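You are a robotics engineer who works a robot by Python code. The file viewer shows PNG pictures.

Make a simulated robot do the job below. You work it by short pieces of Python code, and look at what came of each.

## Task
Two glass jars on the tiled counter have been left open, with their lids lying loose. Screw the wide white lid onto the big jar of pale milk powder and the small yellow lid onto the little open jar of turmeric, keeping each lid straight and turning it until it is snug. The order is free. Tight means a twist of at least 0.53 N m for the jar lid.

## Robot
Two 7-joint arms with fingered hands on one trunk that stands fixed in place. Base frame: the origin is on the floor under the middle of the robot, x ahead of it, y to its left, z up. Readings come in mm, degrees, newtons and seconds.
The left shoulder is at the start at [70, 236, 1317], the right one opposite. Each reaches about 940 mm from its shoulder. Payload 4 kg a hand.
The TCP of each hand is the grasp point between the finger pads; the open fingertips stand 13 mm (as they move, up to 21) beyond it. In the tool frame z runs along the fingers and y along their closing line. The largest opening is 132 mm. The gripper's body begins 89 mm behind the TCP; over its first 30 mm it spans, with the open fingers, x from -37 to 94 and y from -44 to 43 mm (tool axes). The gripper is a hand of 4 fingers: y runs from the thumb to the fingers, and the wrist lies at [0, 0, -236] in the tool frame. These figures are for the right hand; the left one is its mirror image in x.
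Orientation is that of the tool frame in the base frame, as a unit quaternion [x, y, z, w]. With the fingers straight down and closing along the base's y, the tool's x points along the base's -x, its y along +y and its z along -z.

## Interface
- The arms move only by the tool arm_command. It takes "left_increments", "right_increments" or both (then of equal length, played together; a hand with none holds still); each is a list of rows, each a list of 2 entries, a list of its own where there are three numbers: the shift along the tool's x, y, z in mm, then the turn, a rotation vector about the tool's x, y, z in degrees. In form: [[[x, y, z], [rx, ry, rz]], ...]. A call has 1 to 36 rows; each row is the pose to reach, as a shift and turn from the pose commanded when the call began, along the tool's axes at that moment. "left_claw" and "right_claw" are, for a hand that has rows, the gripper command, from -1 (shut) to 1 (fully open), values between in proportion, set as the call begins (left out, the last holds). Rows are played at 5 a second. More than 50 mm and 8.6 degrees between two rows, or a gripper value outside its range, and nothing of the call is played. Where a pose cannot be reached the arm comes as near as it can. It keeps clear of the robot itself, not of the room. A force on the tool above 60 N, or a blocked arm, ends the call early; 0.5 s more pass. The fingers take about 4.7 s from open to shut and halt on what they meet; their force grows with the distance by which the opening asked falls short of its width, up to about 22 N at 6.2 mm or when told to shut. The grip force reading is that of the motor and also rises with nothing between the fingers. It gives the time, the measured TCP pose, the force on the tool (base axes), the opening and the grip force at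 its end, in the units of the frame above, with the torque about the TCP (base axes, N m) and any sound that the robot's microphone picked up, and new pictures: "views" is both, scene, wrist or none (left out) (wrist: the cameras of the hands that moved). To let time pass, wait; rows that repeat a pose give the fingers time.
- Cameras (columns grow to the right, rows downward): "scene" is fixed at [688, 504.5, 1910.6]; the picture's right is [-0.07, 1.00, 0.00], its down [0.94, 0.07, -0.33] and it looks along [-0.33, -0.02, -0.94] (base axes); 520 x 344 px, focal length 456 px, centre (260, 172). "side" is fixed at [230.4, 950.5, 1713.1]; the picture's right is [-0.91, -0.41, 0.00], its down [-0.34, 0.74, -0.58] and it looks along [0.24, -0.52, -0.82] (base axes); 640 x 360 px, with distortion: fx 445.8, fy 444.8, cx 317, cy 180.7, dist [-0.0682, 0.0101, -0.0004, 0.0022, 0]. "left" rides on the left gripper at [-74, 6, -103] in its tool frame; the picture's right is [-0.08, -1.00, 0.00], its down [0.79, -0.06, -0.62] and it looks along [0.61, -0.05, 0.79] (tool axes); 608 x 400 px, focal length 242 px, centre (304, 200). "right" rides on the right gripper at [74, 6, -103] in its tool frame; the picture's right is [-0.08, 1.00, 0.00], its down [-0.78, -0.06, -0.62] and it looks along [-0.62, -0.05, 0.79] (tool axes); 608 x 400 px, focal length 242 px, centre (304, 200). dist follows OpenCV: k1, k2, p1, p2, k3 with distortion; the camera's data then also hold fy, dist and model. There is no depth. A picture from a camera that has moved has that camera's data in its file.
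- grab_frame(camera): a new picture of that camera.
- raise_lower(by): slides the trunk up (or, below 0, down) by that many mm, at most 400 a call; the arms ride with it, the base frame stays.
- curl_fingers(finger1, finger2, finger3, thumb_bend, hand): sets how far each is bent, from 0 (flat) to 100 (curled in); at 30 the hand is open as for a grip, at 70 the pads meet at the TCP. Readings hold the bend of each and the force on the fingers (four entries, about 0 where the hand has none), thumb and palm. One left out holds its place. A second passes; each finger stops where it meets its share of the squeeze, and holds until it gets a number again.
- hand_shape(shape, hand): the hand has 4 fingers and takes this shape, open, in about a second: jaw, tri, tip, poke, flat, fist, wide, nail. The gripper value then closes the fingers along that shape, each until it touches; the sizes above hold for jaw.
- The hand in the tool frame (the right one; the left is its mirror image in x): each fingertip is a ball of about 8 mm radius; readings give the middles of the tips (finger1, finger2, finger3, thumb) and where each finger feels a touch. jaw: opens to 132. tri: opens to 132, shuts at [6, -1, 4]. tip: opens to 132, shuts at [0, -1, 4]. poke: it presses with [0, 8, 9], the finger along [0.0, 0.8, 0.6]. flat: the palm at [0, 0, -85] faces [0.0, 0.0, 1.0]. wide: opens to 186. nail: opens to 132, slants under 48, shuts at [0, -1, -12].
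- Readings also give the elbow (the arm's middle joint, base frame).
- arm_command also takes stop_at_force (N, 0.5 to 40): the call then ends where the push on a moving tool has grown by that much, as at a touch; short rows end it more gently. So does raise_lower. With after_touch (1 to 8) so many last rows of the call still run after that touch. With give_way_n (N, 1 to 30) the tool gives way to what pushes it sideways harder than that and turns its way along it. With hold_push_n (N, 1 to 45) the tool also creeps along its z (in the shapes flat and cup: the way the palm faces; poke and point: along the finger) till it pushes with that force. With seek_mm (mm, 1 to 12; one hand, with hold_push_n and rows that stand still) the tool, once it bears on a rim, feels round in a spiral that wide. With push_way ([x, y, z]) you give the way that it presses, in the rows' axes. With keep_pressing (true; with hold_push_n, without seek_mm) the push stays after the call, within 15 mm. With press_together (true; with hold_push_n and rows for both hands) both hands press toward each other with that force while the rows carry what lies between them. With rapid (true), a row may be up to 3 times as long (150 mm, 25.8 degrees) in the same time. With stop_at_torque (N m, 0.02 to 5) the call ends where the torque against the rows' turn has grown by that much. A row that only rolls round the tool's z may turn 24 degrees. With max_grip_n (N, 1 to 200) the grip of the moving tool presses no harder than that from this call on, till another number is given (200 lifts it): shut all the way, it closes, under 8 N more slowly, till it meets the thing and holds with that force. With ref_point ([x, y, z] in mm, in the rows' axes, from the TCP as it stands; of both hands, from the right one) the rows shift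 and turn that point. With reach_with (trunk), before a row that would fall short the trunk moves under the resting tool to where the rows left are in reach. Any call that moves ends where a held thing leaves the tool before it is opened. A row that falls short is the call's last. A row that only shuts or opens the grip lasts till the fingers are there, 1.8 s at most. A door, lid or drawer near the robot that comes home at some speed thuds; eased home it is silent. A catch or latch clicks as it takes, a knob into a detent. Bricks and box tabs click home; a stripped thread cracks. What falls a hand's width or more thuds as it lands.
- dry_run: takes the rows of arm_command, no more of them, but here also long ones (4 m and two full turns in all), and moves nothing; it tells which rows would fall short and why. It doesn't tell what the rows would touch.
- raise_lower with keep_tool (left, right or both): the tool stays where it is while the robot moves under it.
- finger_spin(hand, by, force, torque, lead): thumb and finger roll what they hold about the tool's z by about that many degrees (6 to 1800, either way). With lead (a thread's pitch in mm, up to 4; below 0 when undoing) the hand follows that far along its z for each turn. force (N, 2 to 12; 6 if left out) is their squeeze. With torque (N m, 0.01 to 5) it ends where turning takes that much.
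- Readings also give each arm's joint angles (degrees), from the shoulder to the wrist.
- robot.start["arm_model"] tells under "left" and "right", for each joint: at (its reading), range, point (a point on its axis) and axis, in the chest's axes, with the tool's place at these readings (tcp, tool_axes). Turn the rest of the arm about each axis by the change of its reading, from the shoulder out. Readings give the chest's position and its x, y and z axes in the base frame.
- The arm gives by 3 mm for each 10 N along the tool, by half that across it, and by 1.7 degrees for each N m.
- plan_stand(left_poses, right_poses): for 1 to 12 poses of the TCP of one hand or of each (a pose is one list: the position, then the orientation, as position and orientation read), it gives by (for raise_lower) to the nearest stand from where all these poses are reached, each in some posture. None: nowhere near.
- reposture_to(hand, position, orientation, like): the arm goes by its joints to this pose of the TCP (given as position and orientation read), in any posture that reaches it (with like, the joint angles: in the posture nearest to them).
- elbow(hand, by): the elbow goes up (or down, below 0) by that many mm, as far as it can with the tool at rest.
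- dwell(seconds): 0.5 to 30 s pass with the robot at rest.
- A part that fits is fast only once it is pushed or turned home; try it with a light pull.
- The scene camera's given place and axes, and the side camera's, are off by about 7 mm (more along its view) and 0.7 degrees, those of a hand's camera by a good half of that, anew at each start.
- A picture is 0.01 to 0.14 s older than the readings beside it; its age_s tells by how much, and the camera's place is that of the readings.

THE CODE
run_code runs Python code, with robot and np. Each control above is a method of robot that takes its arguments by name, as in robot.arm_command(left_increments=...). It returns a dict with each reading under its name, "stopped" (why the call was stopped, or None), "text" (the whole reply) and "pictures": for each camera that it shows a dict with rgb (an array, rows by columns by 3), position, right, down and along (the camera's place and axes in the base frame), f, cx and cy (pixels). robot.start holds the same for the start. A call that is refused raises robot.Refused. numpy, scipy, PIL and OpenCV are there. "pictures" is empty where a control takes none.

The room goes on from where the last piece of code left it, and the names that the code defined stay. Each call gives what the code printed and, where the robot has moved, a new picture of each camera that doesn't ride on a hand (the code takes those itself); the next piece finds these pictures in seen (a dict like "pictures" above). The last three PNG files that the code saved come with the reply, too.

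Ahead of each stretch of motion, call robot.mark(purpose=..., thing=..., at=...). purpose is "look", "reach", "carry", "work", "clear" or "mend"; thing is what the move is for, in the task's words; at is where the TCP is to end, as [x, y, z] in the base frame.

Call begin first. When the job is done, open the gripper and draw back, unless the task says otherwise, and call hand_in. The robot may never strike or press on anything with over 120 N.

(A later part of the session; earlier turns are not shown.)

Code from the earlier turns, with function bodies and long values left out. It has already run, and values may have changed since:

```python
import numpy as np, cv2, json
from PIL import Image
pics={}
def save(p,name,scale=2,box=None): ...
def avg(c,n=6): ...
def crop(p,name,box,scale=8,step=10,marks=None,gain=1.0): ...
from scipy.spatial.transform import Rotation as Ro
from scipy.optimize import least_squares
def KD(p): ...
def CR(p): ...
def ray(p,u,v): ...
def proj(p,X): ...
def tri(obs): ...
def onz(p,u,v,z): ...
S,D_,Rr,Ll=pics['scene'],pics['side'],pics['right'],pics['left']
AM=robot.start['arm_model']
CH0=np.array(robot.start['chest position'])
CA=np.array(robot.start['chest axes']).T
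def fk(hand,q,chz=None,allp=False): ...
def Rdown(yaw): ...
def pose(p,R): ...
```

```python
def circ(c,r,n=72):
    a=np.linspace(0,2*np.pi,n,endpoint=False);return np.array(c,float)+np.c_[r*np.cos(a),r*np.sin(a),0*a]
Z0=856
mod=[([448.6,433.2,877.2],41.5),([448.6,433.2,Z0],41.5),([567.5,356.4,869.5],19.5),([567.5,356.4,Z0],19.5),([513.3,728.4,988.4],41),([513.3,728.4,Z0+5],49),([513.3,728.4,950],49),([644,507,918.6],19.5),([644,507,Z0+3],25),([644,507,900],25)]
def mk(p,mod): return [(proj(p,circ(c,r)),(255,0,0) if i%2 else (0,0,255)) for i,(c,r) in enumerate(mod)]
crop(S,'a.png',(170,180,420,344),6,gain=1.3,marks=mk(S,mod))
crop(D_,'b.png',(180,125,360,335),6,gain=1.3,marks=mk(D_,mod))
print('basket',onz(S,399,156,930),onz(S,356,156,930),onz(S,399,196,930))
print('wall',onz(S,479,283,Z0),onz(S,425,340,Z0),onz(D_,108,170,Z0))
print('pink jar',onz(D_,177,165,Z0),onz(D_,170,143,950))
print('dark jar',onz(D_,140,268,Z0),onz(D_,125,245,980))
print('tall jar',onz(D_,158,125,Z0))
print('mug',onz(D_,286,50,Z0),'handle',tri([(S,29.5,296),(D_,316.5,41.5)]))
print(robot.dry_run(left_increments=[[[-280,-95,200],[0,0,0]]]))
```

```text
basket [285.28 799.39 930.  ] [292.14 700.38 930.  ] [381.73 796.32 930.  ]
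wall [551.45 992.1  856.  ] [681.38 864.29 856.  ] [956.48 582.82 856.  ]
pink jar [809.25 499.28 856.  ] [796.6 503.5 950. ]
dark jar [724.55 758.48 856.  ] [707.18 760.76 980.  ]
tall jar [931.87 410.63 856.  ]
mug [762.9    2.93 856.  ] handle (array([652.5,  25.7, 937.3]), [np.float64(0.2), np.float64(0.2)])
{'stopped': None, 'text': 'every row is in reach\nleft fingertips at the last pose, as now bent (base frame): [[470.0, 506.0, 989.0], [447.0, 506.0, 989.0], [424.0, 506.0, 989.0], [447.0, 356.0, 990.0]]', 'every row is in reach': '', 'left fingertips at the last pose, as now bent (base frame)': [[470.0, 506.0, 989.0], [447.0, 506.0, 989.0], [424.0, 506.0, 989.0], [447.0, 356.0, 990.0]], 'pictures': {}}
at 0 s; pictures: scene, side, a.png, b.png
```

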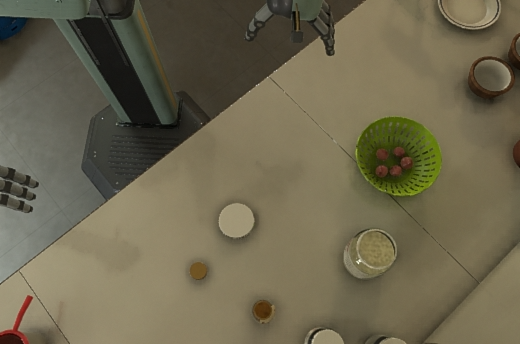

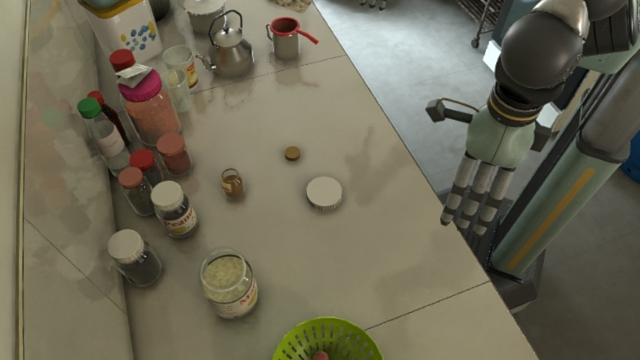

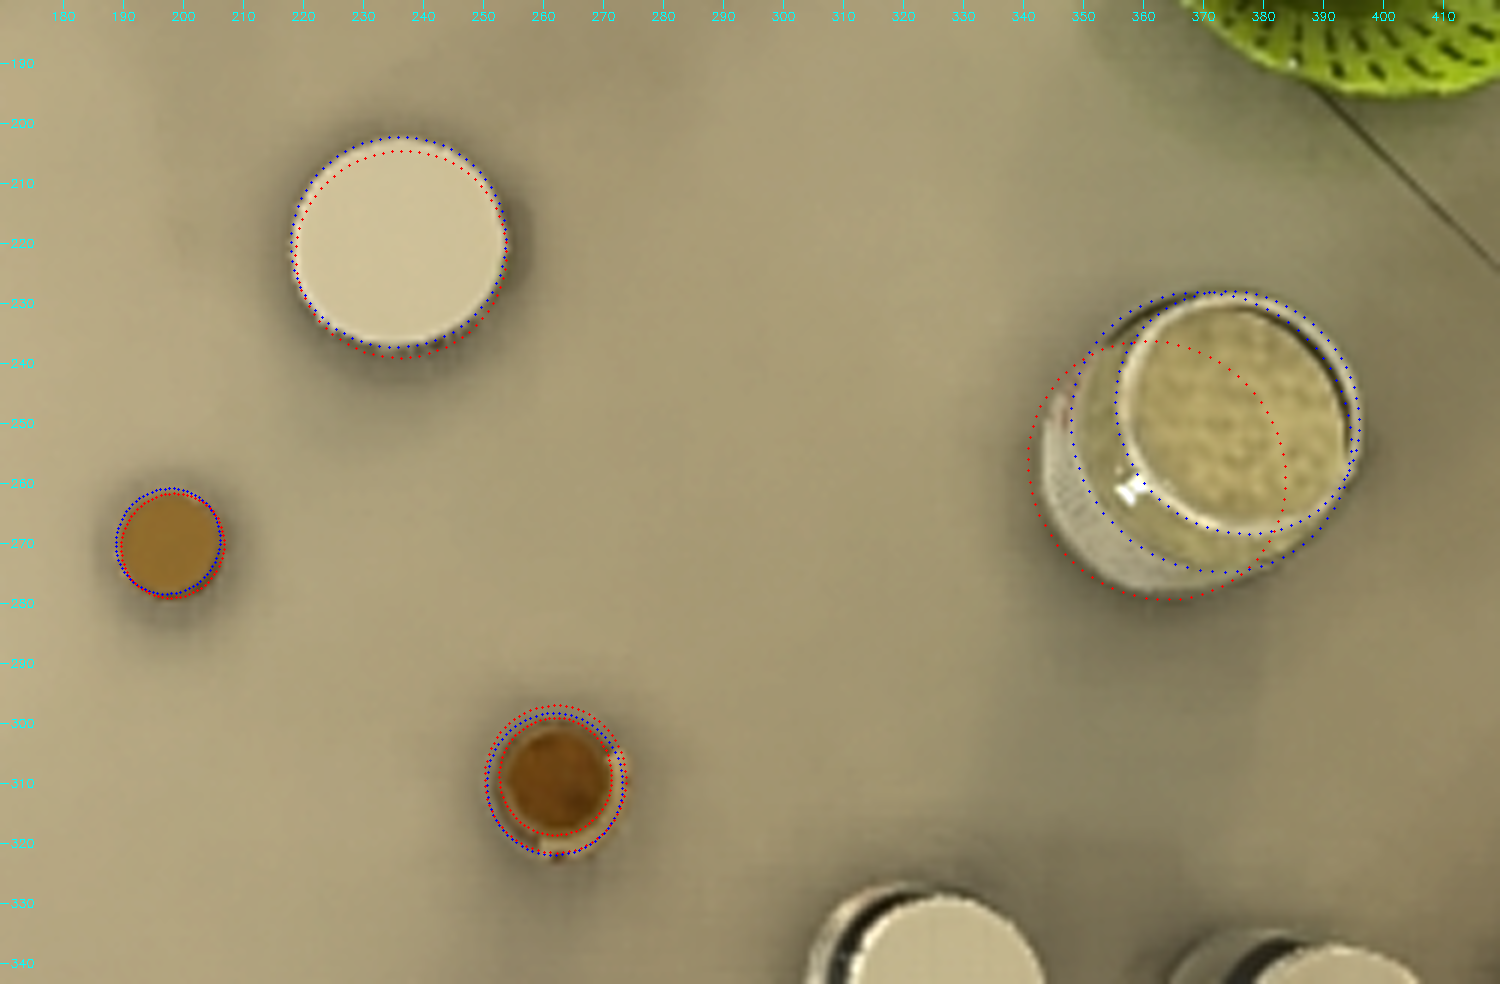

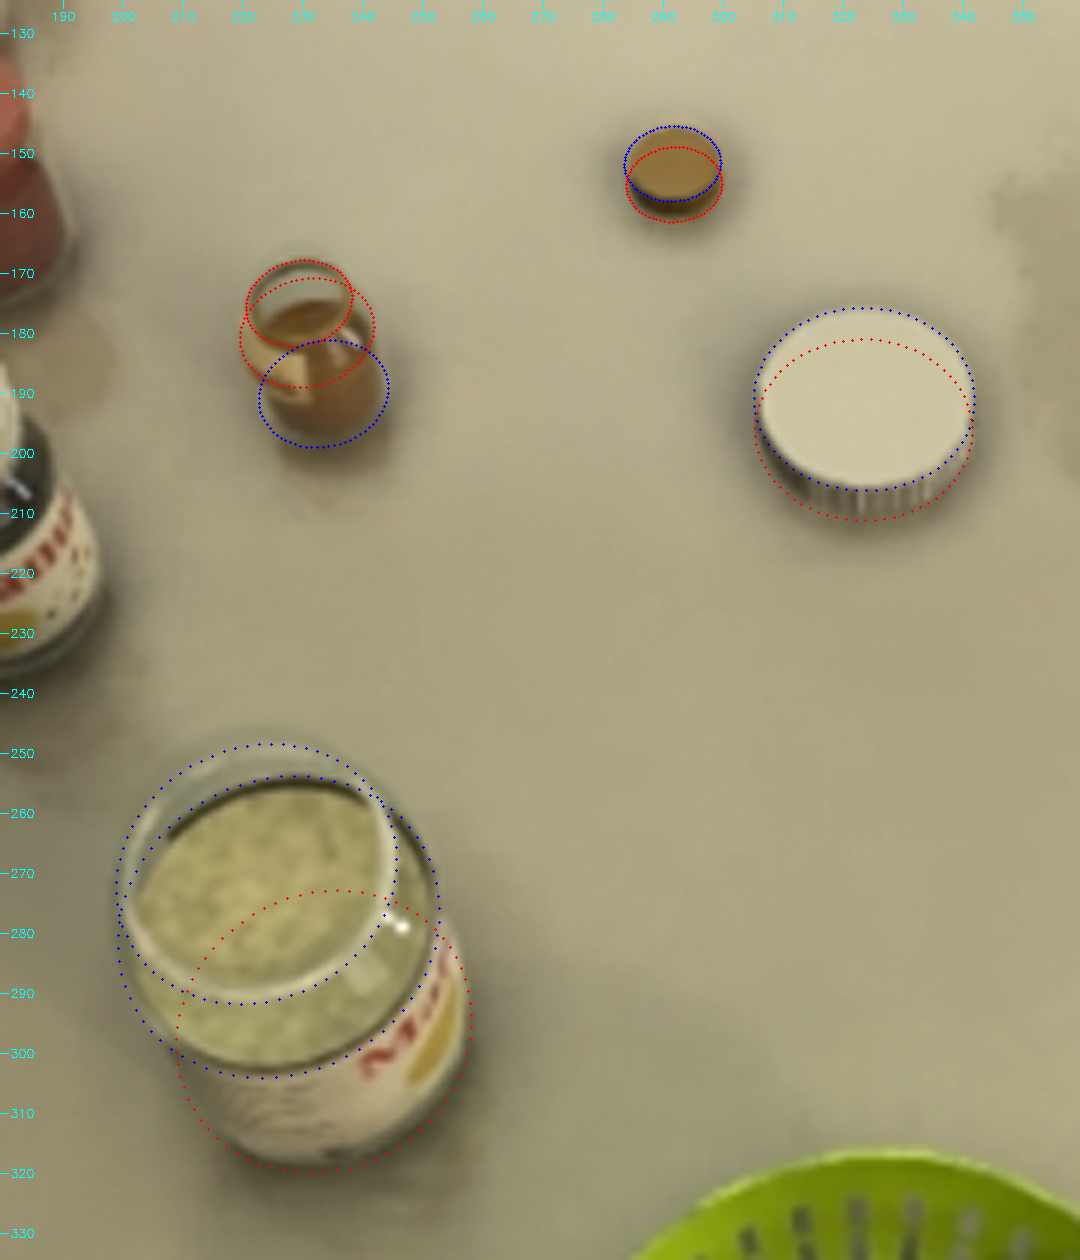

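```python
def ik(hand,P,R,q0,chz,w=0.02):
    rg=np.array(AM[hand]['range'],float);q0=np.clip(q0,rg[:,0]+.01,rg[:,1]-.01)
    def f(q):
        p,r=fk(hand,q,chz)
        return np.r_[p-P,np.degrees((Ro.from_matrix(r)*R.inv()).as_rotvec())*4,w*(q-q0)]
    s=least_squares(f,q0,bounds=(rg[:,0],rg[:,1]));return s.x,np.linalg.norm(s.fun[:6])
def simpath(hand,q,wps,chz,n=8):
    p,r=fk(hand,q,chz);r=Ro.from_matrix(r)
    for P,R in wps:
        rv=(R*r.inv()).as_rotvec()
        for t in np.linspace(0,1,n+1)[1:]:
            q,e=ik(hand,p+(np.array(P)-p)*t,Ro.from_rotvec(rv*t)*r,q,chz)
        p,r=np.array(P,float),R
        print(P,q.round(0),round(e,1),'elbow',fk(hand,q,chz,True)[2][3].round(0))
    return q
for yaw in [0,90,170]:
    print(yaw)
    simpath('left',np.array(AM['left']['at']),[([449,433,960],Rdown(yaw)),([449,433,870],Rdown(yaw)),([490,600,1030],Rdown(yaw)),([513,728,1020],Rdown(yaw)),([513,728,985],Rdown(yaw)),([567,356,868],Rdown(yaw)),([644,507,918],Rdown(yaw))],1200)
```

```text
0
[449, 433, 960] [ 133.   -9.  129.  114.   46.   28. -101.] 0.0 elbow [ 336.  205. 1424.]
[449, 433, 870] [ 123.   -5.  134.  112.   42.   17. -101.] 0.0 elbow [ 375.  226. 1370.]
[490, 600, 1030] [ 134.   15.  123.   81.   50.   48. -101.] 0.0 elbow [ 320.  350. 1415.]
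[513, 728, 1020] [ 125.   41.  140.   41.   43.   70. -103.] 0.0 elbow [ 285.  481. 1324.]
[513, 728, 985] [ 122.   41.  140.   43.   43.   66. -103.] 0.0 elbow [ 292.  481. 1310.]
[567, 356, 868] [121.  -7. 147.  94.  36.  28. -84.] 0.0 elbow [ 380.  209. 1358.]
[644, 507, 918] [114.  16. 147.  57.  40.  52. -85.] 0.0 elbow [ 380.  349. 1312.]
90
[449, 433, 960] [138.  -5. 135. 115.  36.  30. -15.] 0.0 elbow [ 318.  229. 1446.]
[449, 433, 870] [127.  -1. 140. 113.  33.  19. -15.] 0.0 elbow [ 361.  251. 1392.]
[490, 600, 1030] [137.  16. 128.  83.  40.  51. -17.] 0.0 elbow [ 305.  357. 1427.]
[513, 728, 1020] [127.  40. 141.  45.  36.  70. -19.] 0.0 elbow [ 285.  476. 1333.]
[513, 728, 985] [124.  41. 141.  46.  36.  66. -19.] 0.0 elbow [ 292.  477. 1319.]
[567, 356, 868] [121.  -7. 147.  94.  36.  28.   6.] 0.0 elbow [ 380.  209. 1358.]
[644, 507, 918] [114.  16. 147.  57.  40.  52.   5.] 0.0 elbow [ 380.  349. 1312.]
170
[449, 433, 960] [143.  -0. 141. 115.  26.  31.  62.] 0.0 elbow [ 300.  254. 1462.]
[449, 433, 870] [131.   4. 145. 113.  25.  20.  62.] 0.0 elbow [ 347.  278. 1408.]
[490, 600, 1030] [141.  18. 133.  84.  30.  53.  57.] 0.0 elbow [ 292.  365. 1436.]
[513, 728, 1020] [129.  40. 142.  47.  28.  70.  55.] 0.0 elbow [ 284.  473. 1340.]
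[513, 728, 985] [125.  40. 143.  48.  28.  66.  54.] 0.0 elbow [ 291.  475. 1325.]
[567, 356, 868] [121.  -7. 147.  94.  36.  28.  86.] 0.0 elbow [ 380.  209. 1358.]
[644, 507, 918] [114.  16. 147.  57.  40.  52.  85.] 0.0 elbow [ 380.  349. 1312.]
at 0 s; pictures: none, as the robot has not moved
```

```python
last=dict(robot.start); log=[]; shots={}
def upd(r):
    global last
    if 'left_position' in r: last=r; log.append({k:v for k,v in r.items() if k!='pictures'})
    return r
def cur(h): return np.array(last[h+'_position'],float),Ro.from_quat(last[h+'_orientation'])
def yawof(R):
    y=R.apply([0,1,0]);return np.degrees(np.arctan2(-y[0],y[0]))
def torows(h,poses,base=None):
    p,R=base or cur(h)
    return [[R.inv().apply(np.array(P)-p).tolist(),np.degrees((R.inv()*Q).as_rotvec()).tolist()] for P,Q in poses]
def ease(n,a=0.25):
    t=(np.arange(n)+.5)/n; v=np.minimum(1,np.minimum(t,1-t)/a); v=v*v*(3-2*v)*.85+.15; return np.cumsum(v)/v.sum()
def bez(ctrl,ss):
    from math import comb
    c=np.array(ctrl,float);k=len(c)-1;t=np.linspace(0,1,400)
    B=sum(comb(k,i)*np.outer(t**i*(1-t)**(k-i),c[i]) for i in range(k+1))
    L=np.r_[0,np.cumsum(np.linalg.norm(np.diff(B,axis=0),axis=1))]+t*1e-6
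    return np.array([np.interp(ss*L[-1],L,B[:,j]) for j in range(3)]).T
def lpath(ctrl,y0,y1,n):
    ss=ease(n);P=bez([cur('left')[0]]+list(ctrl),ss)
    return [(p,Rdown(y0+(y1-y0)*s)) for p,s in zip(P,ss)]
def show(h='left',r=None):
    r=r or last
    print('t',r['t'],'stopped:',r['stopped'],'chest',r.get('chest position'))
    for k,v in r.items():
        if k.startswith(h) or not(k.startswith('left') or k.startswith('right') or k in('text','pictures','t','stopped','chest position','chest axes','trunk travel left (down, up)')): print(' ',k,v)
    R=Ro.from_quat(r[h+'_orientation']);print('  yaw',yawof(R).round(1),'z',R.apply([0,0,1]).round(4).tolist())
def shot(name,cams=('left',),n=5):
    d={c:avg(c,n) for c in cams}; d['r']={k:v for k,v in last.items() if k!='pictures'}; shots[name]=d; return d
shots['start']=dict(pics,r={k:v for k,v in robot.start.items() if k!='pictures'})
robot.mark(purpose='reach',thing='wide white lid',at=[449,433,881])
upd(robot.raise_lower(by=-110));show()
shot('low',('left','right','scene','side'))
ps=lpath([[400,450,1060],[449,433,955]],0,215,16)
try:
    upd(robot.arm_command(left_increments=torows('left',ps),left_claw=0.6))
except robot.Refused as e:
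    print('refused',e)
    ss=np.arange(1,27)/26;P=bez([cur('left')[0],[400,450,1060],[449,433,955]],ease(26))
    upd(robot.arm_command(left_increments=torows('left',[(p,Rdown(215*s)) for p,s in zip(P,ss)]),left_claw=0.6))
show()
d=shot('w1',('left','scene','side'))
crop(d['left'],'a.png',(0,0,608,400),2.5,step=20,marks=mk(d['left'],mod))
```

```text
t 1.9 stopped: None chest [2.7, 1.9, 1208.5]
  left_position [167.3, 527.5, 1084.2]
  left_orientation [0.0, 1.0, -0.001, 0.0]
  left_wrist_force [-0.6, 1.0, -1.0]
  left_moment [0.04, 0.01, 0.0]
  left_grip_width 132.0
  left_grasp_force 0.0
  left_shape jaw
  left_bend [30.0, 30.0, 30.0, 30.0]
  left_finger forces [0.0, 0.0, 0.0, 0.0, 0.0, 0.1]
  left_fingertips [[-23.7, 73.8, 5.3], [-0.2, 73.8, 5.2], [22.7, 73.7, 5.4], [-0.1, -76.8, 3.8]]
  left_joint angles [149.5, -2.7, 84.3, 134.6, 43.0, 42.6, -154.4]
  left_elbow [244.2, 249.1, 1508.0]
  yaw -0.0 z [0.0, -0.002, -1.0]
refused row 3 steps farther than a row can; nothing moved
t 8.1 stopped: None chest [3.8, 0.2, 1206.9]
  left_position [448.4, 431.8, 954.4]
  left_orientation [0.953, 0.302, -0.001, 0.0]
  left_wrist_force [0.6, -0.1, -0.2]
  left_moment [0.01, 0.03, -0.02]
  left_grip_width 105.8
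  left_grasp_force 0.0
  left_shape jaw
  left_bend [38.0, 38.0, 38.0, 38.0]
  left_finger forces [0.1, 0.1, 0.0, 0.0, 0.0, 0.0]
  left_fingertips [[-23.7, 60.8, 6.0], [0.4, 61.3, 5.8], [23.4, 61.6, 5.8], [-0.3, -62.4, 4.4]]
  left_joint angles [135.0, -6.6, 132.4, 115.4, 40.4, 27.0, 111.4]
  left_elbow [330.2, 220.5, 1438.4]
  left joints allow a turn about the tool's z of [290.0, -60.0]
  yaw -45.0 z [-0.0019, -0.0006, -1.0]
at 8 s; pictures: scene, side, a.png
```

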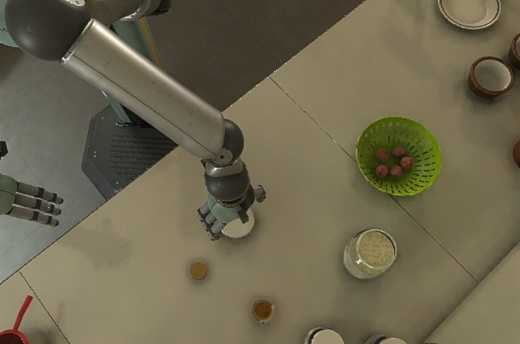

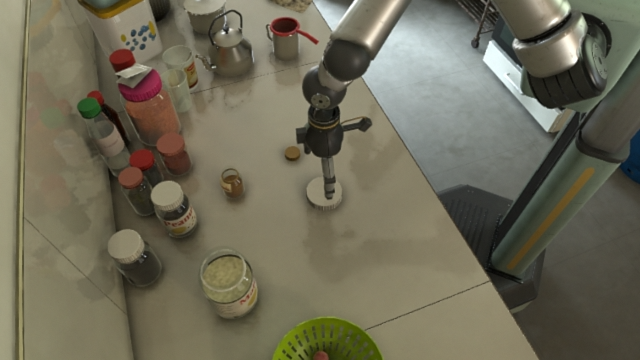

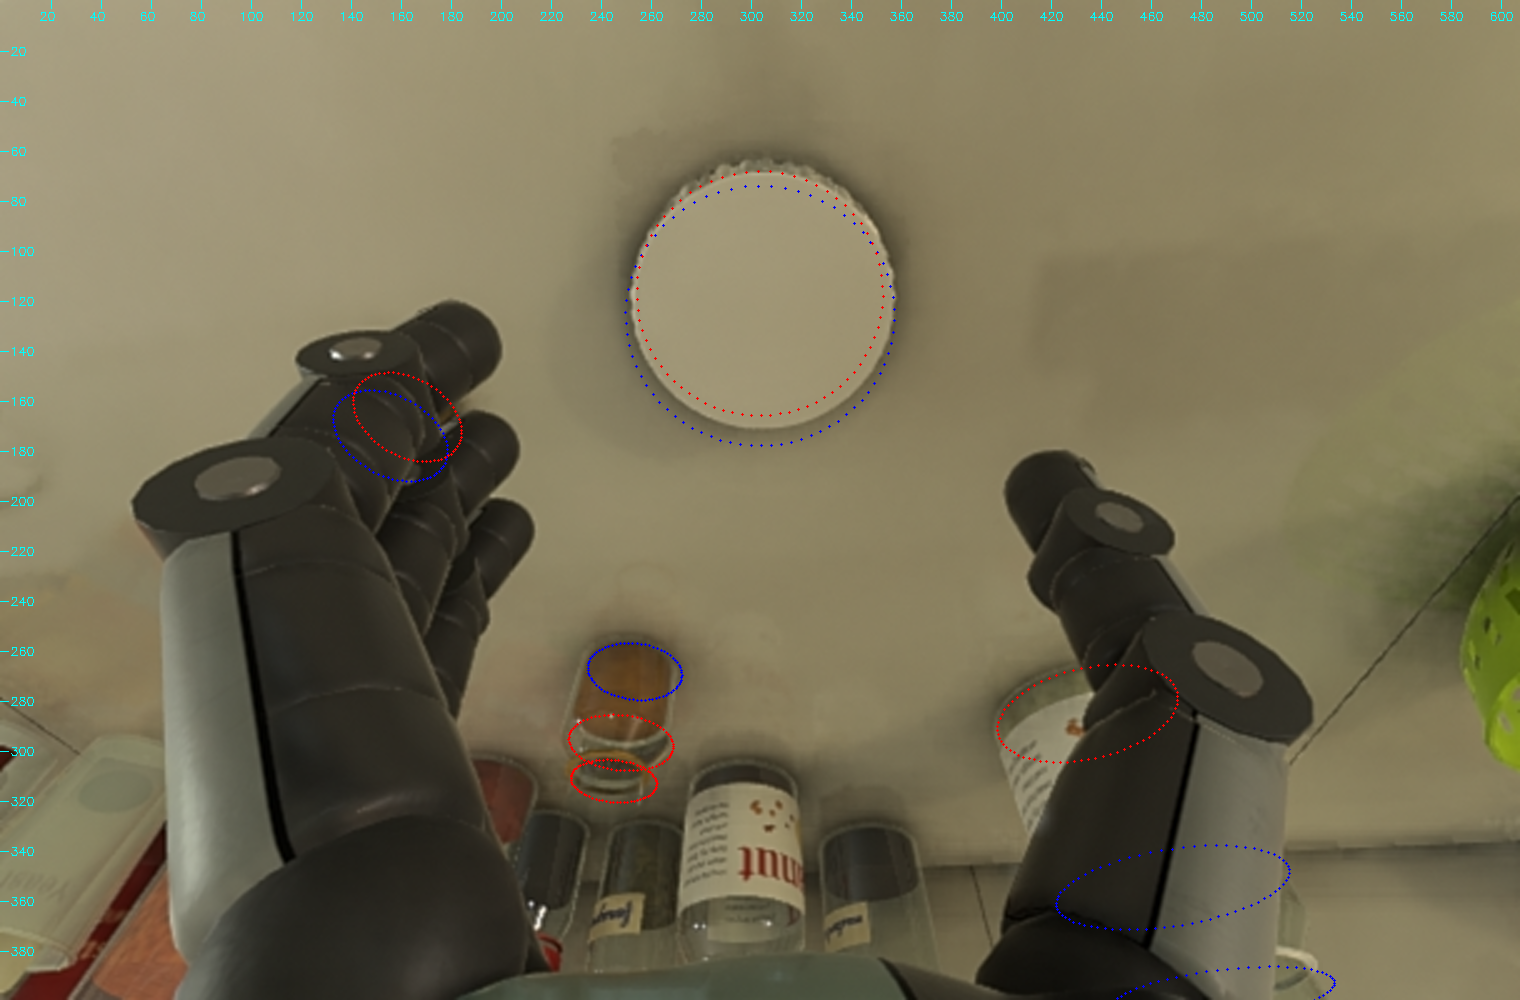

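```python
def yawof(R):
    y=R.apply([0,1,0]);return np.degrees(np.arctan2(-y[0],y[1]))
def sph(p,C,r=8,n=48):
    d=C-p['position'];L=np.linalg.norm(d);d=d/L;a=np.cross(d,[0.3,0.5,0.1]);a/=np.linalg.norm(a);b=np.cross(d,a)
    t=np.linspace(0,2*np.pi,n,endpoint=False);rr=r*L/np.sqrt(L*L-r*r)
    return proj(p,C+rr*(np.outer(np.cos(t),a)+np.outer(np.sin(t),b)))
def tipsW(r,h='left'): return np.array(r[h+'_position'])+Ro.from_quat(r[h+'_orientation']).apply(np.array(r[h+'_fingertips']))
for nm,fn in[('w1','a.png'),('start','b.png')]:
    d=shots[nm];p=d['left'];m=[(sph(p,c),(255,0,0)) for c in tipsW(d['r'])]
    A=crop(p,None,(120,105,230,240),7,marks=m,gain=1.8);B=crop(p,None,(380,105,490,240),7,marks=m,gain=1.8)
    Image.fromarray(np.hstack([A,B])).save(fn)
    R=Ro.from_quat(d['r']['left_orientation'])
    print(R.inv().apply(p['position']-np.array(d['r']['left_position'])),R.inv().apply(CR(p)).round(4).tolist())
crop(shots['w1']['left'],'c.png',(210,240,330,340),10,gain=1.6,step=5)
print(last['text'])
```

```text
[ -73.81    4.59 -103.16] [[-0.0737, -0.9973, 0.0], [0.7855, -0.058, -0.6161], [0.6144, -0.0453, 0.7877]]
[ -74.1    4.6 -102.7] [[-0.0773, -0.997, 0.0002], [0.7838, -0.0609, -0.6181], [0.6162, -0.0476, 0.7861]]
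t: 8.1
left_position: [448.4, 431.8, 954.4]
left_orientation: [0.953, 0.302, -0.001, 0.0]
left_wrist_force: [0.6, -0.1, -0.2]
left_moment: [0.01, 0.03, -0.02]
left_grip_width: 105.8
left_grasp_force: 0.0
left_shape: jaw
left_bend: [38.0, 38.0, 38.0, 38.0]
left_finger forces: [0.1, 0.1, 0.0, 0.0, 0.0, 0.0]
left_fingertips: [[-23.7, 60.8, 6.0], [0.4, 61.3, 5.8], [23.4, 61.6, 5.8], [-0.3, -62.4, 4.4]]
left_joint angles: [135.0, -6.6, 132.4, 115.4, 40.4, 27.0, 111.4]
left_elbow: [330.2, 220.5, 1438.4]
right_position: [484.9, 6.4, 1026.8]
right_orientation: [0.0, 1.0, -0.001, 0.0]
right_wrist_force: [0.7, 0.0, 0.2]
right_moment: [-0.02, 0.01, -0.02]
right_grip_width: 132.1
right_grasp_force: 0.1
right_shape: jaw
right_bend: [30.0, 30.0, 30.0, 30.0]
right_finger forces: [0.1, 0.0, 0.0, 0.0, 0.0, 0.0]
right_fingertips: [[23.7, 73.6, 4.4], [0.1, 73.8, 5.0], [-22.4, 73.8, 4.8], [0.4, -75.0, 3.4]]
right_joint angles: [115.3, 10.3, -98.3, 96.2, -83.7, 24.2, 85.4]
right_elbow: [389.5, -266.0, 1353.6]
left joints allow a turn about the tool's z of: [290.0, -60.0]
trunk travel left (down, up): [-687.0, 253.0]
chest position: [3.8, 0.2, 1206.9]
chest axes: [[1.0, 0.0, -0.0037], [0.0, 1.0, -0.0009], [0.0037, 0.0009, 1.0]]
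at 8 s; pictures: a.png, b.png, c.png
```

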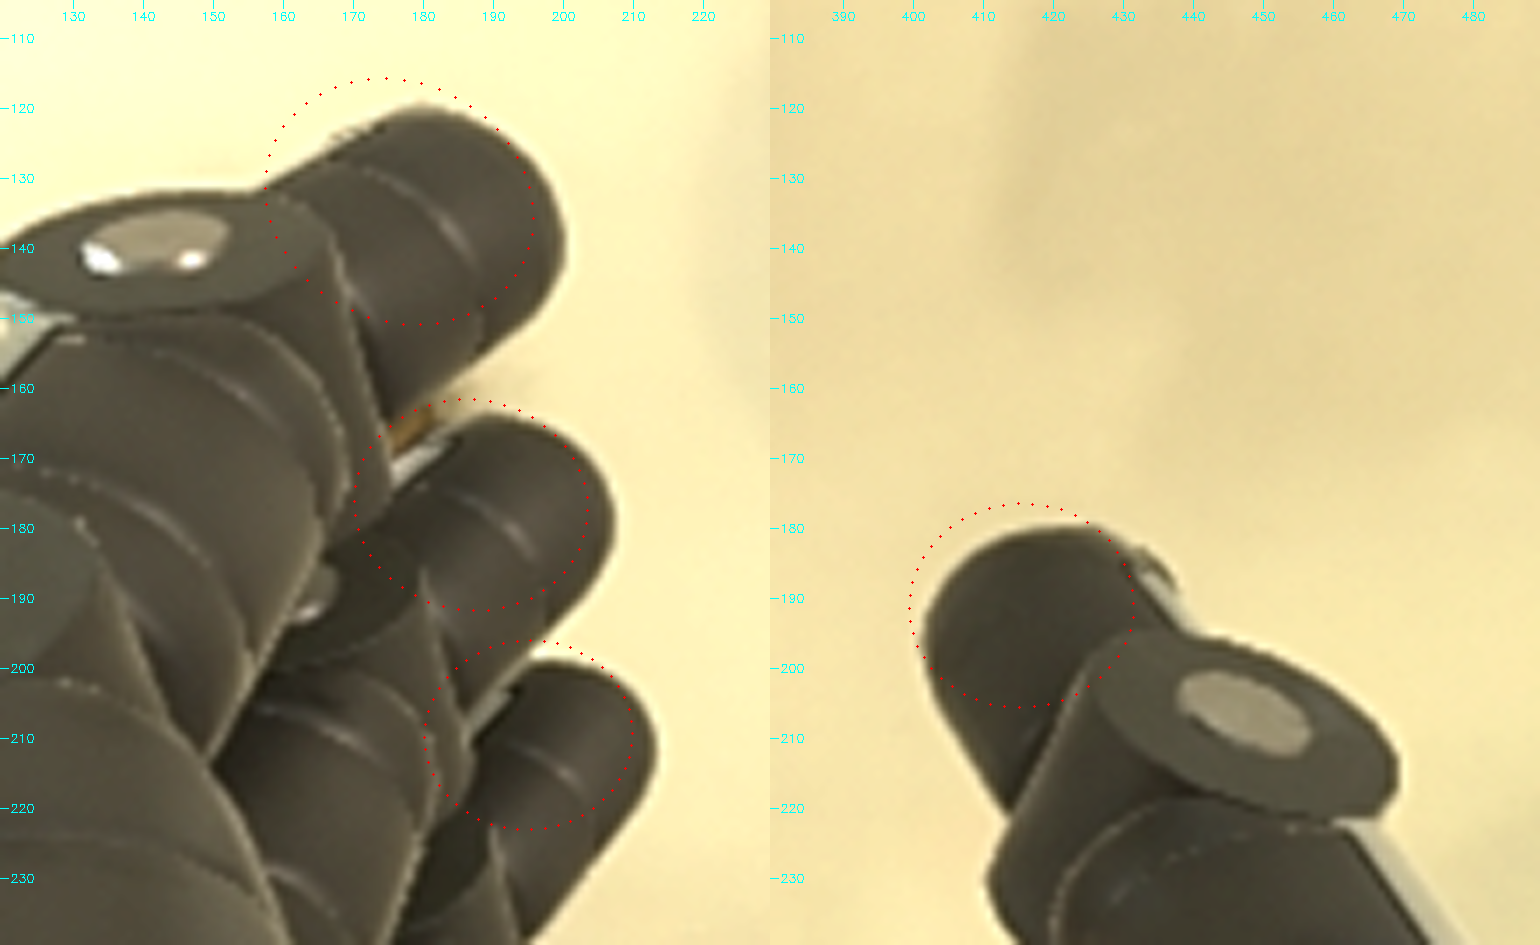

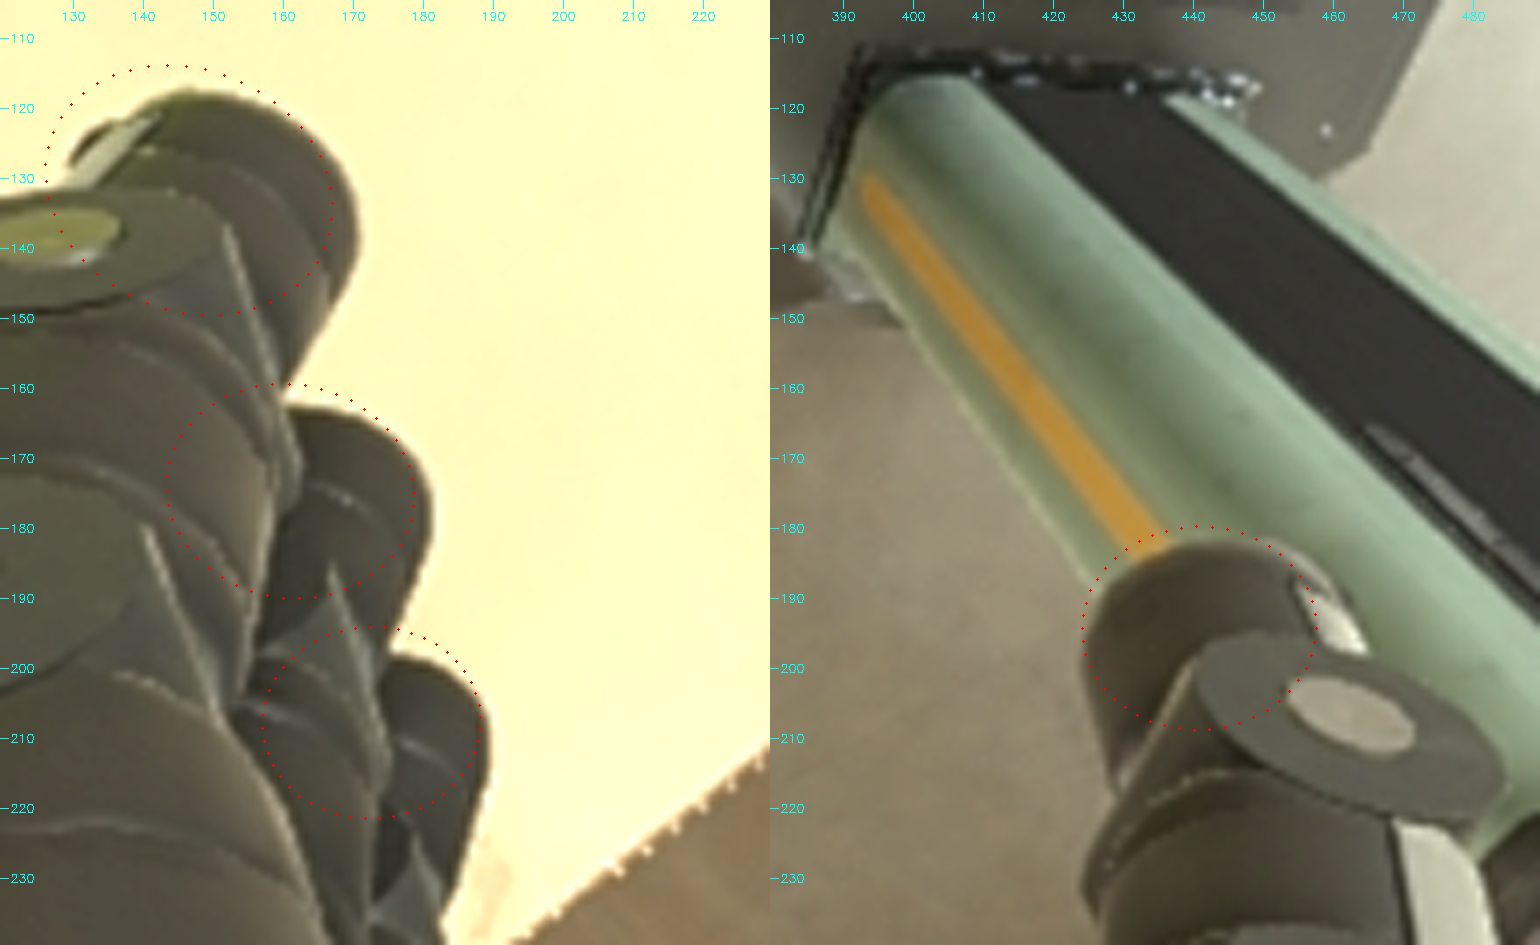

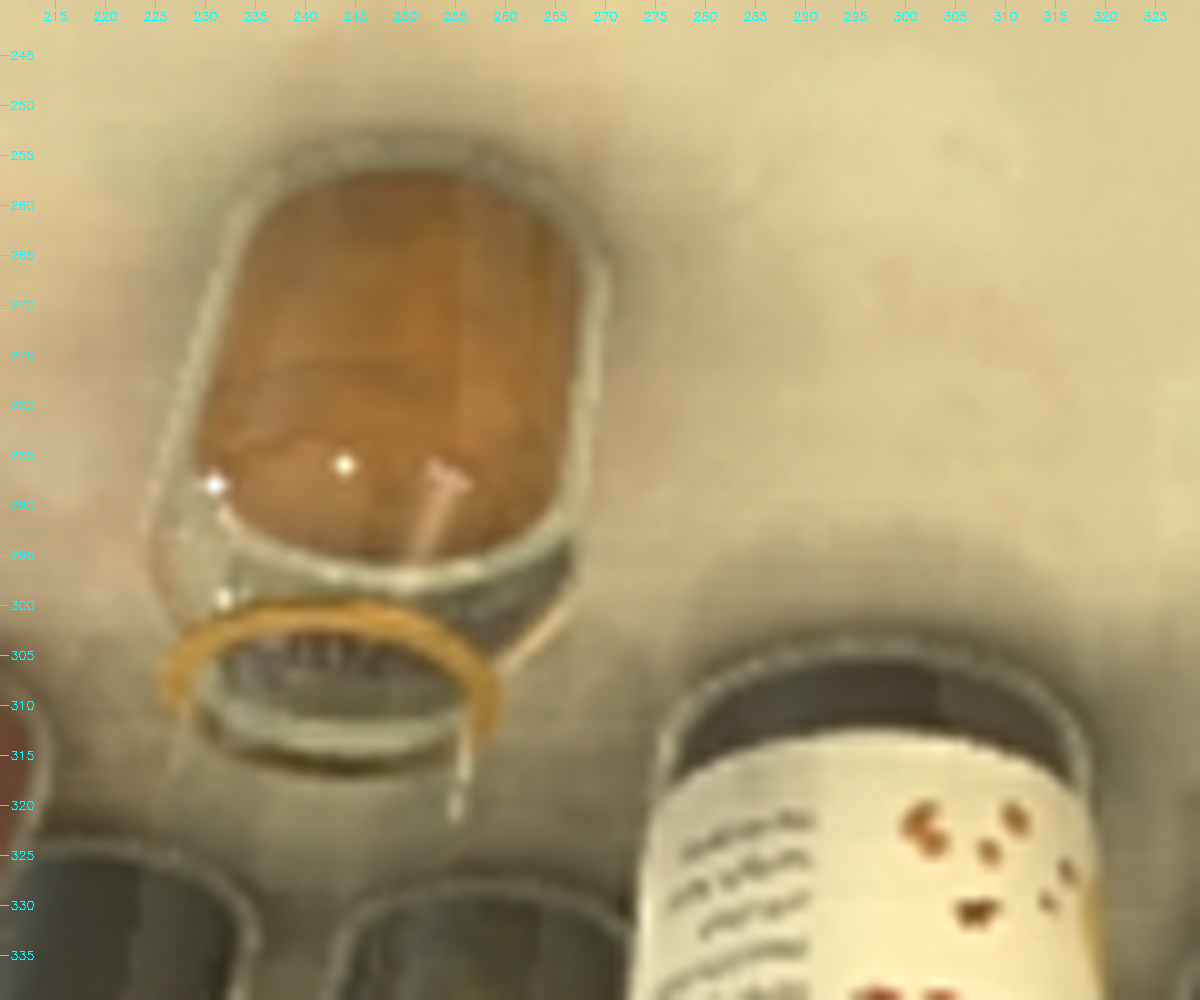

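```python
from scipy.ndimage import map_coordinates, gaussian_filter
def edges(p,uv,nrm,rng=3,sign=0,chan=None,ridge=False,thr=2):
    g=p['rgb'].astype(float)@(np.array(chan) if chan is not None else np.ones(3)/3);g=gaussian_filter(g,.6)
    t=np.arange(-rng,rng+.01,.1);out=[]
    for q,n in zip(uv,nrm):
        X=q+np.outer(t,n)
        if X.min()<1 or X[:,0].max()>g.shape[1]-2 or X[:,1].max()>g.shape[0]-2: continue
        v=map_coordinates(g,[X[:,1],X[:,0]],order=3)
        if ridge: d=sign*(v-(v[0]+v[-1])/2)
        else:
            d=np.gradient(v,t);d=np.abs(d) if sign==0 else sign*d
        i=np.argmax(d)
        if 1<i<len(t)-2 and d[i]>thr: out.append(X[i])
    return np.array(out)
def normals(uv):
    T=np.roll(uv,-1,0)-np.roll(uv,1,0);N=np.c_[T[:,1],-T[:,0]];N/=np.linalg.norm(N,axis=1)[:,None]
    return N*np.sign(np.sum(N*(uv-uv.mean(0))))
def cedge(p,c,r,sh=(0,0),sel=None,**k):
    uv=proj(p,circ(c,r))+sh;N=normals(uv);m=np.ones(len(uv),bool) if sel is None else sel(uv,N)
    return edges(p,uv[m],N[m],**k)
def ledge(p,a,b,n=25,**k):
    a=np.array(a,float);b=np.array(b,float);uv=np.linspace(a,b,n);d=(b-a)/np.linalg.norm(b-a)
    return edges(p,uv,np.tile([d[1],-d[0]],(n,1)),**k)
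OB=[] # (kind,shot,cam,id,data,weight)
def add(kind,sh,cam,id,data,w=1): OB.append((kind,sh,cam,id,np.atleast_2d(np.array(data,float)),w))
st=shots['start'];w1=shots['w1']
add('c','start','scene','white',cedge(S,[448.6,433.2,877.2],40.7,sign=-1,rng=1.5))
add('c','start','side','white',cedge(D_,[448.6,433.2,877.2],40.5,sign=-1,rng=1.5))
add('c','w1','left','white',cedge(w1['left'],[448.6,433.2,877.2],40.7,sh=(1,-6),sign=-1,rng=2.5))
add('c','start','scene','yellow',cedge(S,[567.5,357,869.5],18.7,sign=1,rng=1.5,sel=lambda u,n:n@[.6,.8]<.3))
add('c','start','side','yellow',np.r_[cedge(D_,[567.5,356,869.5],18.7,sign=1,rng=1.5,sel=lambda u,n:n[:,1]<0),cedge(D_,[567.5,356,869.5],18.7,sign=-1,rng=1.5,sel=lambda u,n:n[:,1]>.6)])
add('pc','start','right','yellow',[532.8,113.6])
add('c','start','scene','big',cedge(S,[513.3,728.4,988.4],39.5,sign=1,ridge=True,rng=2))
add('c','start','side','big',cedge(D_,[513.3,728.4,988.4],39.5,sign=1,ridge=True,rng=2))
add('pc','start','scene','ring',[262.2,309.3]);add('pc','start','side','ring',[229.5,175.3]);add('pc','w1','left','ring',[242.7,308.5],.5)
def tipobs(sh,h='left',off=(3,3.3),which=range(4)):
    d=shots[sh];p=d[h]
    for i,c in enumerate(tipsW(d['r'],h)):
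        if i not in which: continue
        uv=sph(p,c)+off;N=normals(uv);dirn=np.array([.75,-.66]) if (i<3)==(h=='left') else np.array([-.7,-.7]);m=N@dirn>.72
        add('s',sh,h,i,edges(p,uv[m],N[m],sign=1,rng=3),.7)
tipobs('w1');tipobs('start',which=[0,1,2])
# seams
add('l','start','scene','s1',np.r_[ledge(S,(272,81),(350,156),sign=-1,ridge=True),ledge(S,(394,198),(475,279),sign=-1,ridge=True)])
add('l','start','side','s1',ledge(D_,(370,328),(485,282),sign=-1,ridge=True))
add('l','start','left','s1',ledge(Ll,(203,4),(316,137),sign=-1,ridge=True))
add('l','start','scene','s2',ledge(S,(22,275),(67,340),sign=-1,ridge=True))
add('l','start','side','s2',ledge(D_,(200,90),(342,55),sign=-1,ridge=True))
add('l','start','right','s2',ledge(Rr,(274,148),(385,231),sign=-1,ridge=True))
add('pz','start','scene','e1',[805/3-.5,232/3-.5],.6);add('pz','start','side','e1',[1174/2.4-.5,675/2.4-.5],.6);add('pz','start','left','e1',[319.5,141],.6)
add('pz','start','scene','e2',[58/3-.5,813/3-.5],.6);add('pz','start','side','e2',[831/2.4-.5,131/2.4-.5],.6);add('pz','start','right','e2',[270,145],.6)
PAR={'scene':np.zeros(6),'side':np.zeros(6),'left':np.zeros(6),'right':np.zeros(6),'Z':np.array([856.]),'white':np.array([448.6,433.2,877.2,40.5]),'yellow':np.array([567.5,356.4,869.5,18.7]),'big':np.array([513.3,728.4,988.4,39.5]),'ring':np.array([644,507,918.6,19]),'s1':np.array([.8,300.]),'s2':np.array([.8,-460.]),'e1':np.array([55.,483]),'e2':np.array([594.,-54])}
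def ccam(p,cam,PAR_=None):
    d=(PAR_ or PAR)[cam];q=dict(p);R=Ro.from_matrix(CR(p).T).as_matrix()
    q['position']=np.array(p['position'])+R@d[:3];R=R@Ro.from_rotvec(np.radians(d[3:])).as_matrix()
    q['right'],q['down'],q['along']=R.T;return q
def rays(p,uv):
    K,D=KD(p);x=cv2.undistortPoints(np.array(uv,float).reshape(-1,1,2),K,D)[:,0];d=np.c_[x,np.ones(len(x))]@CR(p);return d/np.linalg.norm(d,axis=1)[:,None]
def ores(o,P):
    kind,sh,cam,id,uv,w=o;p=ccam(shots[sh][cam],cam,P);O=p['position']
    if kind=='pc': return (proj(p,P[id][:3])-uv).ravel()
    if kind=='pz': return (proj(p,np.r_[P[id],P['Z']])-uv).ravel()
    if kind=='k': return (proj(p,np.array(id,float))-uv).ravel()
    d=rays(p,uv)
    if kind=='s':
        c=tipsW(shots[sh]['r'],cam)[id]-O;return (np.linalg.norm(np.cross(d,c),axis=1)-8)*p['f']/np.linalg.norm(c)
    if kind=='c':
        c=P[id];X=O+d*((c[2]-O[2])/d[:,2])[:,None];n=X-c[:3];n/=np.linalg.norm(n,axis=1)[:,None];Y=c[:3]+n*c[3];T=np.c_[-n[:,1],n[:,0],0*n[:,0]]
    if kind=='l':
        a,b=P[id];T=np.tile([np.cos(a),np.sin(a),0],(len(d),1));Y=np.array([-np.sin(a)*b,np.cos(a)*b,P['Z'][0]])
    N=np.cross(Y-O,T);N/=np.linalg.norm(N,axis=1)[:,None];return np.sum(N*d,1)*p['f']
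EXTRA=[]
def BA(verbose=True):
    ks=list(PAR);sz=np.cumsum([0]+[len(PAR[k]) for k in ks]);x0=np.concatenate([PAR[k] for k in ks])
    un=lambda x:{k:x[sz[i]:sz[i+1]] for i,k in enumerate(ks)}
    def f(x):
        P=un(x);r=[ores(o,P)*o[5]/.5*min(1,np.sqrt((4 if o[0]=='c' else 2)/len(o[4]))) for o in OB]
        r+=[P[c]/[5,5,9,.45,.45,.45] for c in('scene','side')]+[P[c]/[2.5,2.5,3,.25,.25,.25] for c in('left','right')]+[(x-x0)*1e-3]+[np.atleast_1d(e(P)) for e in EXTRA]
        return np.concatenate(r)
    s=least_squares(f,x0,loss='soft_l1',x_scale='jac');PAR.update(un(s.x));sd=un(np.sqrt(np.diag(np.linalg.inv(s.jac.T@s.jac))))
    for k in ks: print(k,PAR[k],'+-',sd[k])
    if verbose: print([(o[1],o[2],o[3],len(o[4]),round(float(np.sqrt(np.mean(ores(o,PAR)**2))),2)) for o in OB])
BA()
```

```text
scene [-0.85 -0.1  -2.44  0.14 -0.04  0.57] +- [4.06 4.17 4.76 0.22 0.22 0.24]
side [  1.2    1.33 -11.05  -0.     0.18   0.24] +- [3.92 3.69 4.99 0.21 0.22 0.25]
left [-3.13 -1.56 -0.25  0.14  0.53 -0.06] +- [1.02 0.6  0.61 0.23 0.36 0.17]
right [-0.28  0.25  1.29 -0.03 -0.1   0.15] +- [2.18 1.9  2.4  0.22 0.24 0.23]
Z [853.99] +- [3.54]
white [444.75 429.4  871.64  40.9 ] +- [0.91 0.65 2.38 0.48]
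yellow [564.19 351.84 866.13  18.86] +- [1.75 1.37 2.78 0.56]
big [512.99 728.01 981.73  39.38] +- [1.87 2.13 2.71 0.44]
ring [643.71 502.88 912.86  19.  ] +- [   2.25    1.51    1.8  1000.  ]
s1 [  0.78 311.93] +- [0.01 3.55]
s2 [   0.78 -458.22] +- [0.01 4.8 ]
e1 [ 46.89 485.21] +- [2.22 2.29]
e2 [588.53 -59.92] +- [2.67 2.98]
[('start', 'scene', 'white', 72, 0.28), ('start', 'side', 'white', 72, 0.16), ('w1', 'left', 'white', 71, 0.34), ('start', 'scene', 'yellow', 41, 0.31), ('start', 'side', 'yellow', 60, 0.12), ('start', 'right', 'yellow', 1, 0.08), ('start', 'scene', 'big', 72, 0.41), ('start', 'side', 'big', 70, 0.27), ('start', 'scene', 'ring', 1, 0.24), ('start', 'side', 'ring', 1, 0.3), ('w1', 'left', 'ring', 1, 0.51), ('w1', 'left', 0, 13, 0.22), ('w1', 'left', 1, 12, 0.84), ('w1', 'left', 2, 12, 0.55), ('w1', 'left', 3, 12, 0.26), ('start', 'left', 0, 13, 0.15), ('start', 'left', 1, 12, 0.22), ('start', 'left', 2, 12, 0.9), ('start', 'scene', 's1', 49, 0.12), ('start', 'side', 's1', 25, 0.1), ('start', 'left', 's1', 25, 0.16), ('start', 'scene', 's2', 25, 0.12), ('start', 'side', 's2', 15, 0.14), ('start', 'right', 's2', 23, 0.11), ('start', 'scene', 'e1', 1, 0.57), ('start', 'side', 'e1', 1, 0.1), ('start', 'left', 'e1', 1, 0.26), ('start', 'scene', 'e2', 1, 0.11), ('start', 'side', 'e2', 1, 0.29), ('start', 'right', 'e2', 1, 0.15)]
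at 8 s; pictures: none, as the robot has not moved
```

```python
robot.mark(purpose='reach',thing='wide white lid',at=[445,429,870])
P=bez([cur('left')[0],[444.8,429.4,925],[444.8,429.4,878]],ease(5,.35))
upd(robot.arm_command(left_increments=torows('left',[(p,Rdown(215+35*(i+1)/5)) for i,p in enumerate(P)])));show()
d=shot('w2',('left','scene','side'));p=ccam(d['left'],'left')
W=PAR['white']
crop(d['left'],'a.png',(0,0,608,400),2.5,step=20,marks=mk(p,[(W[:3],W[3]),([W[0],W[1],PAR['Z'][0]],W[3])]))
```

```text
t 9.5 stopped: None chest [3.9, 0.3, 1206.5]
  left_position [447.0, 431.0, 878.3]
  left_orientation [0.818, 0.575, 0.0, -0.001]
  left_wrist_force [-0.4, 0.5, -0.6]
  left_moment [0.01, -0.01, 0.02]
  left_grip_width 105.8
  left_grasp_force 0.0
  left_shape jaw
  left_bend [38.0, 38.0, 38.0, 38.0]
  left_finger forces [0.1, 0.0, 0.1, 0.0, 0.1, 0.0]
  left_fingertips [[-23.7, 60.8, 6.0], [0.4, 61.3, 5.8], [23.4, 61.6, 5.8], [-0.3, -62.4, 4.4]]
  left_joint angles [124.3, -5.5, 134.2, 114.2, 41.0, 16.8, 147.6]
  left_elbow [370.9, 224.3, 1385.7]
  left joints allow a turn about the tool's z of [330.0, -30.0]
  yaw -109.8 z [-0.0012, 0.0016, -1.0]
at 9 s; pictures: scene, side, a.png
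```

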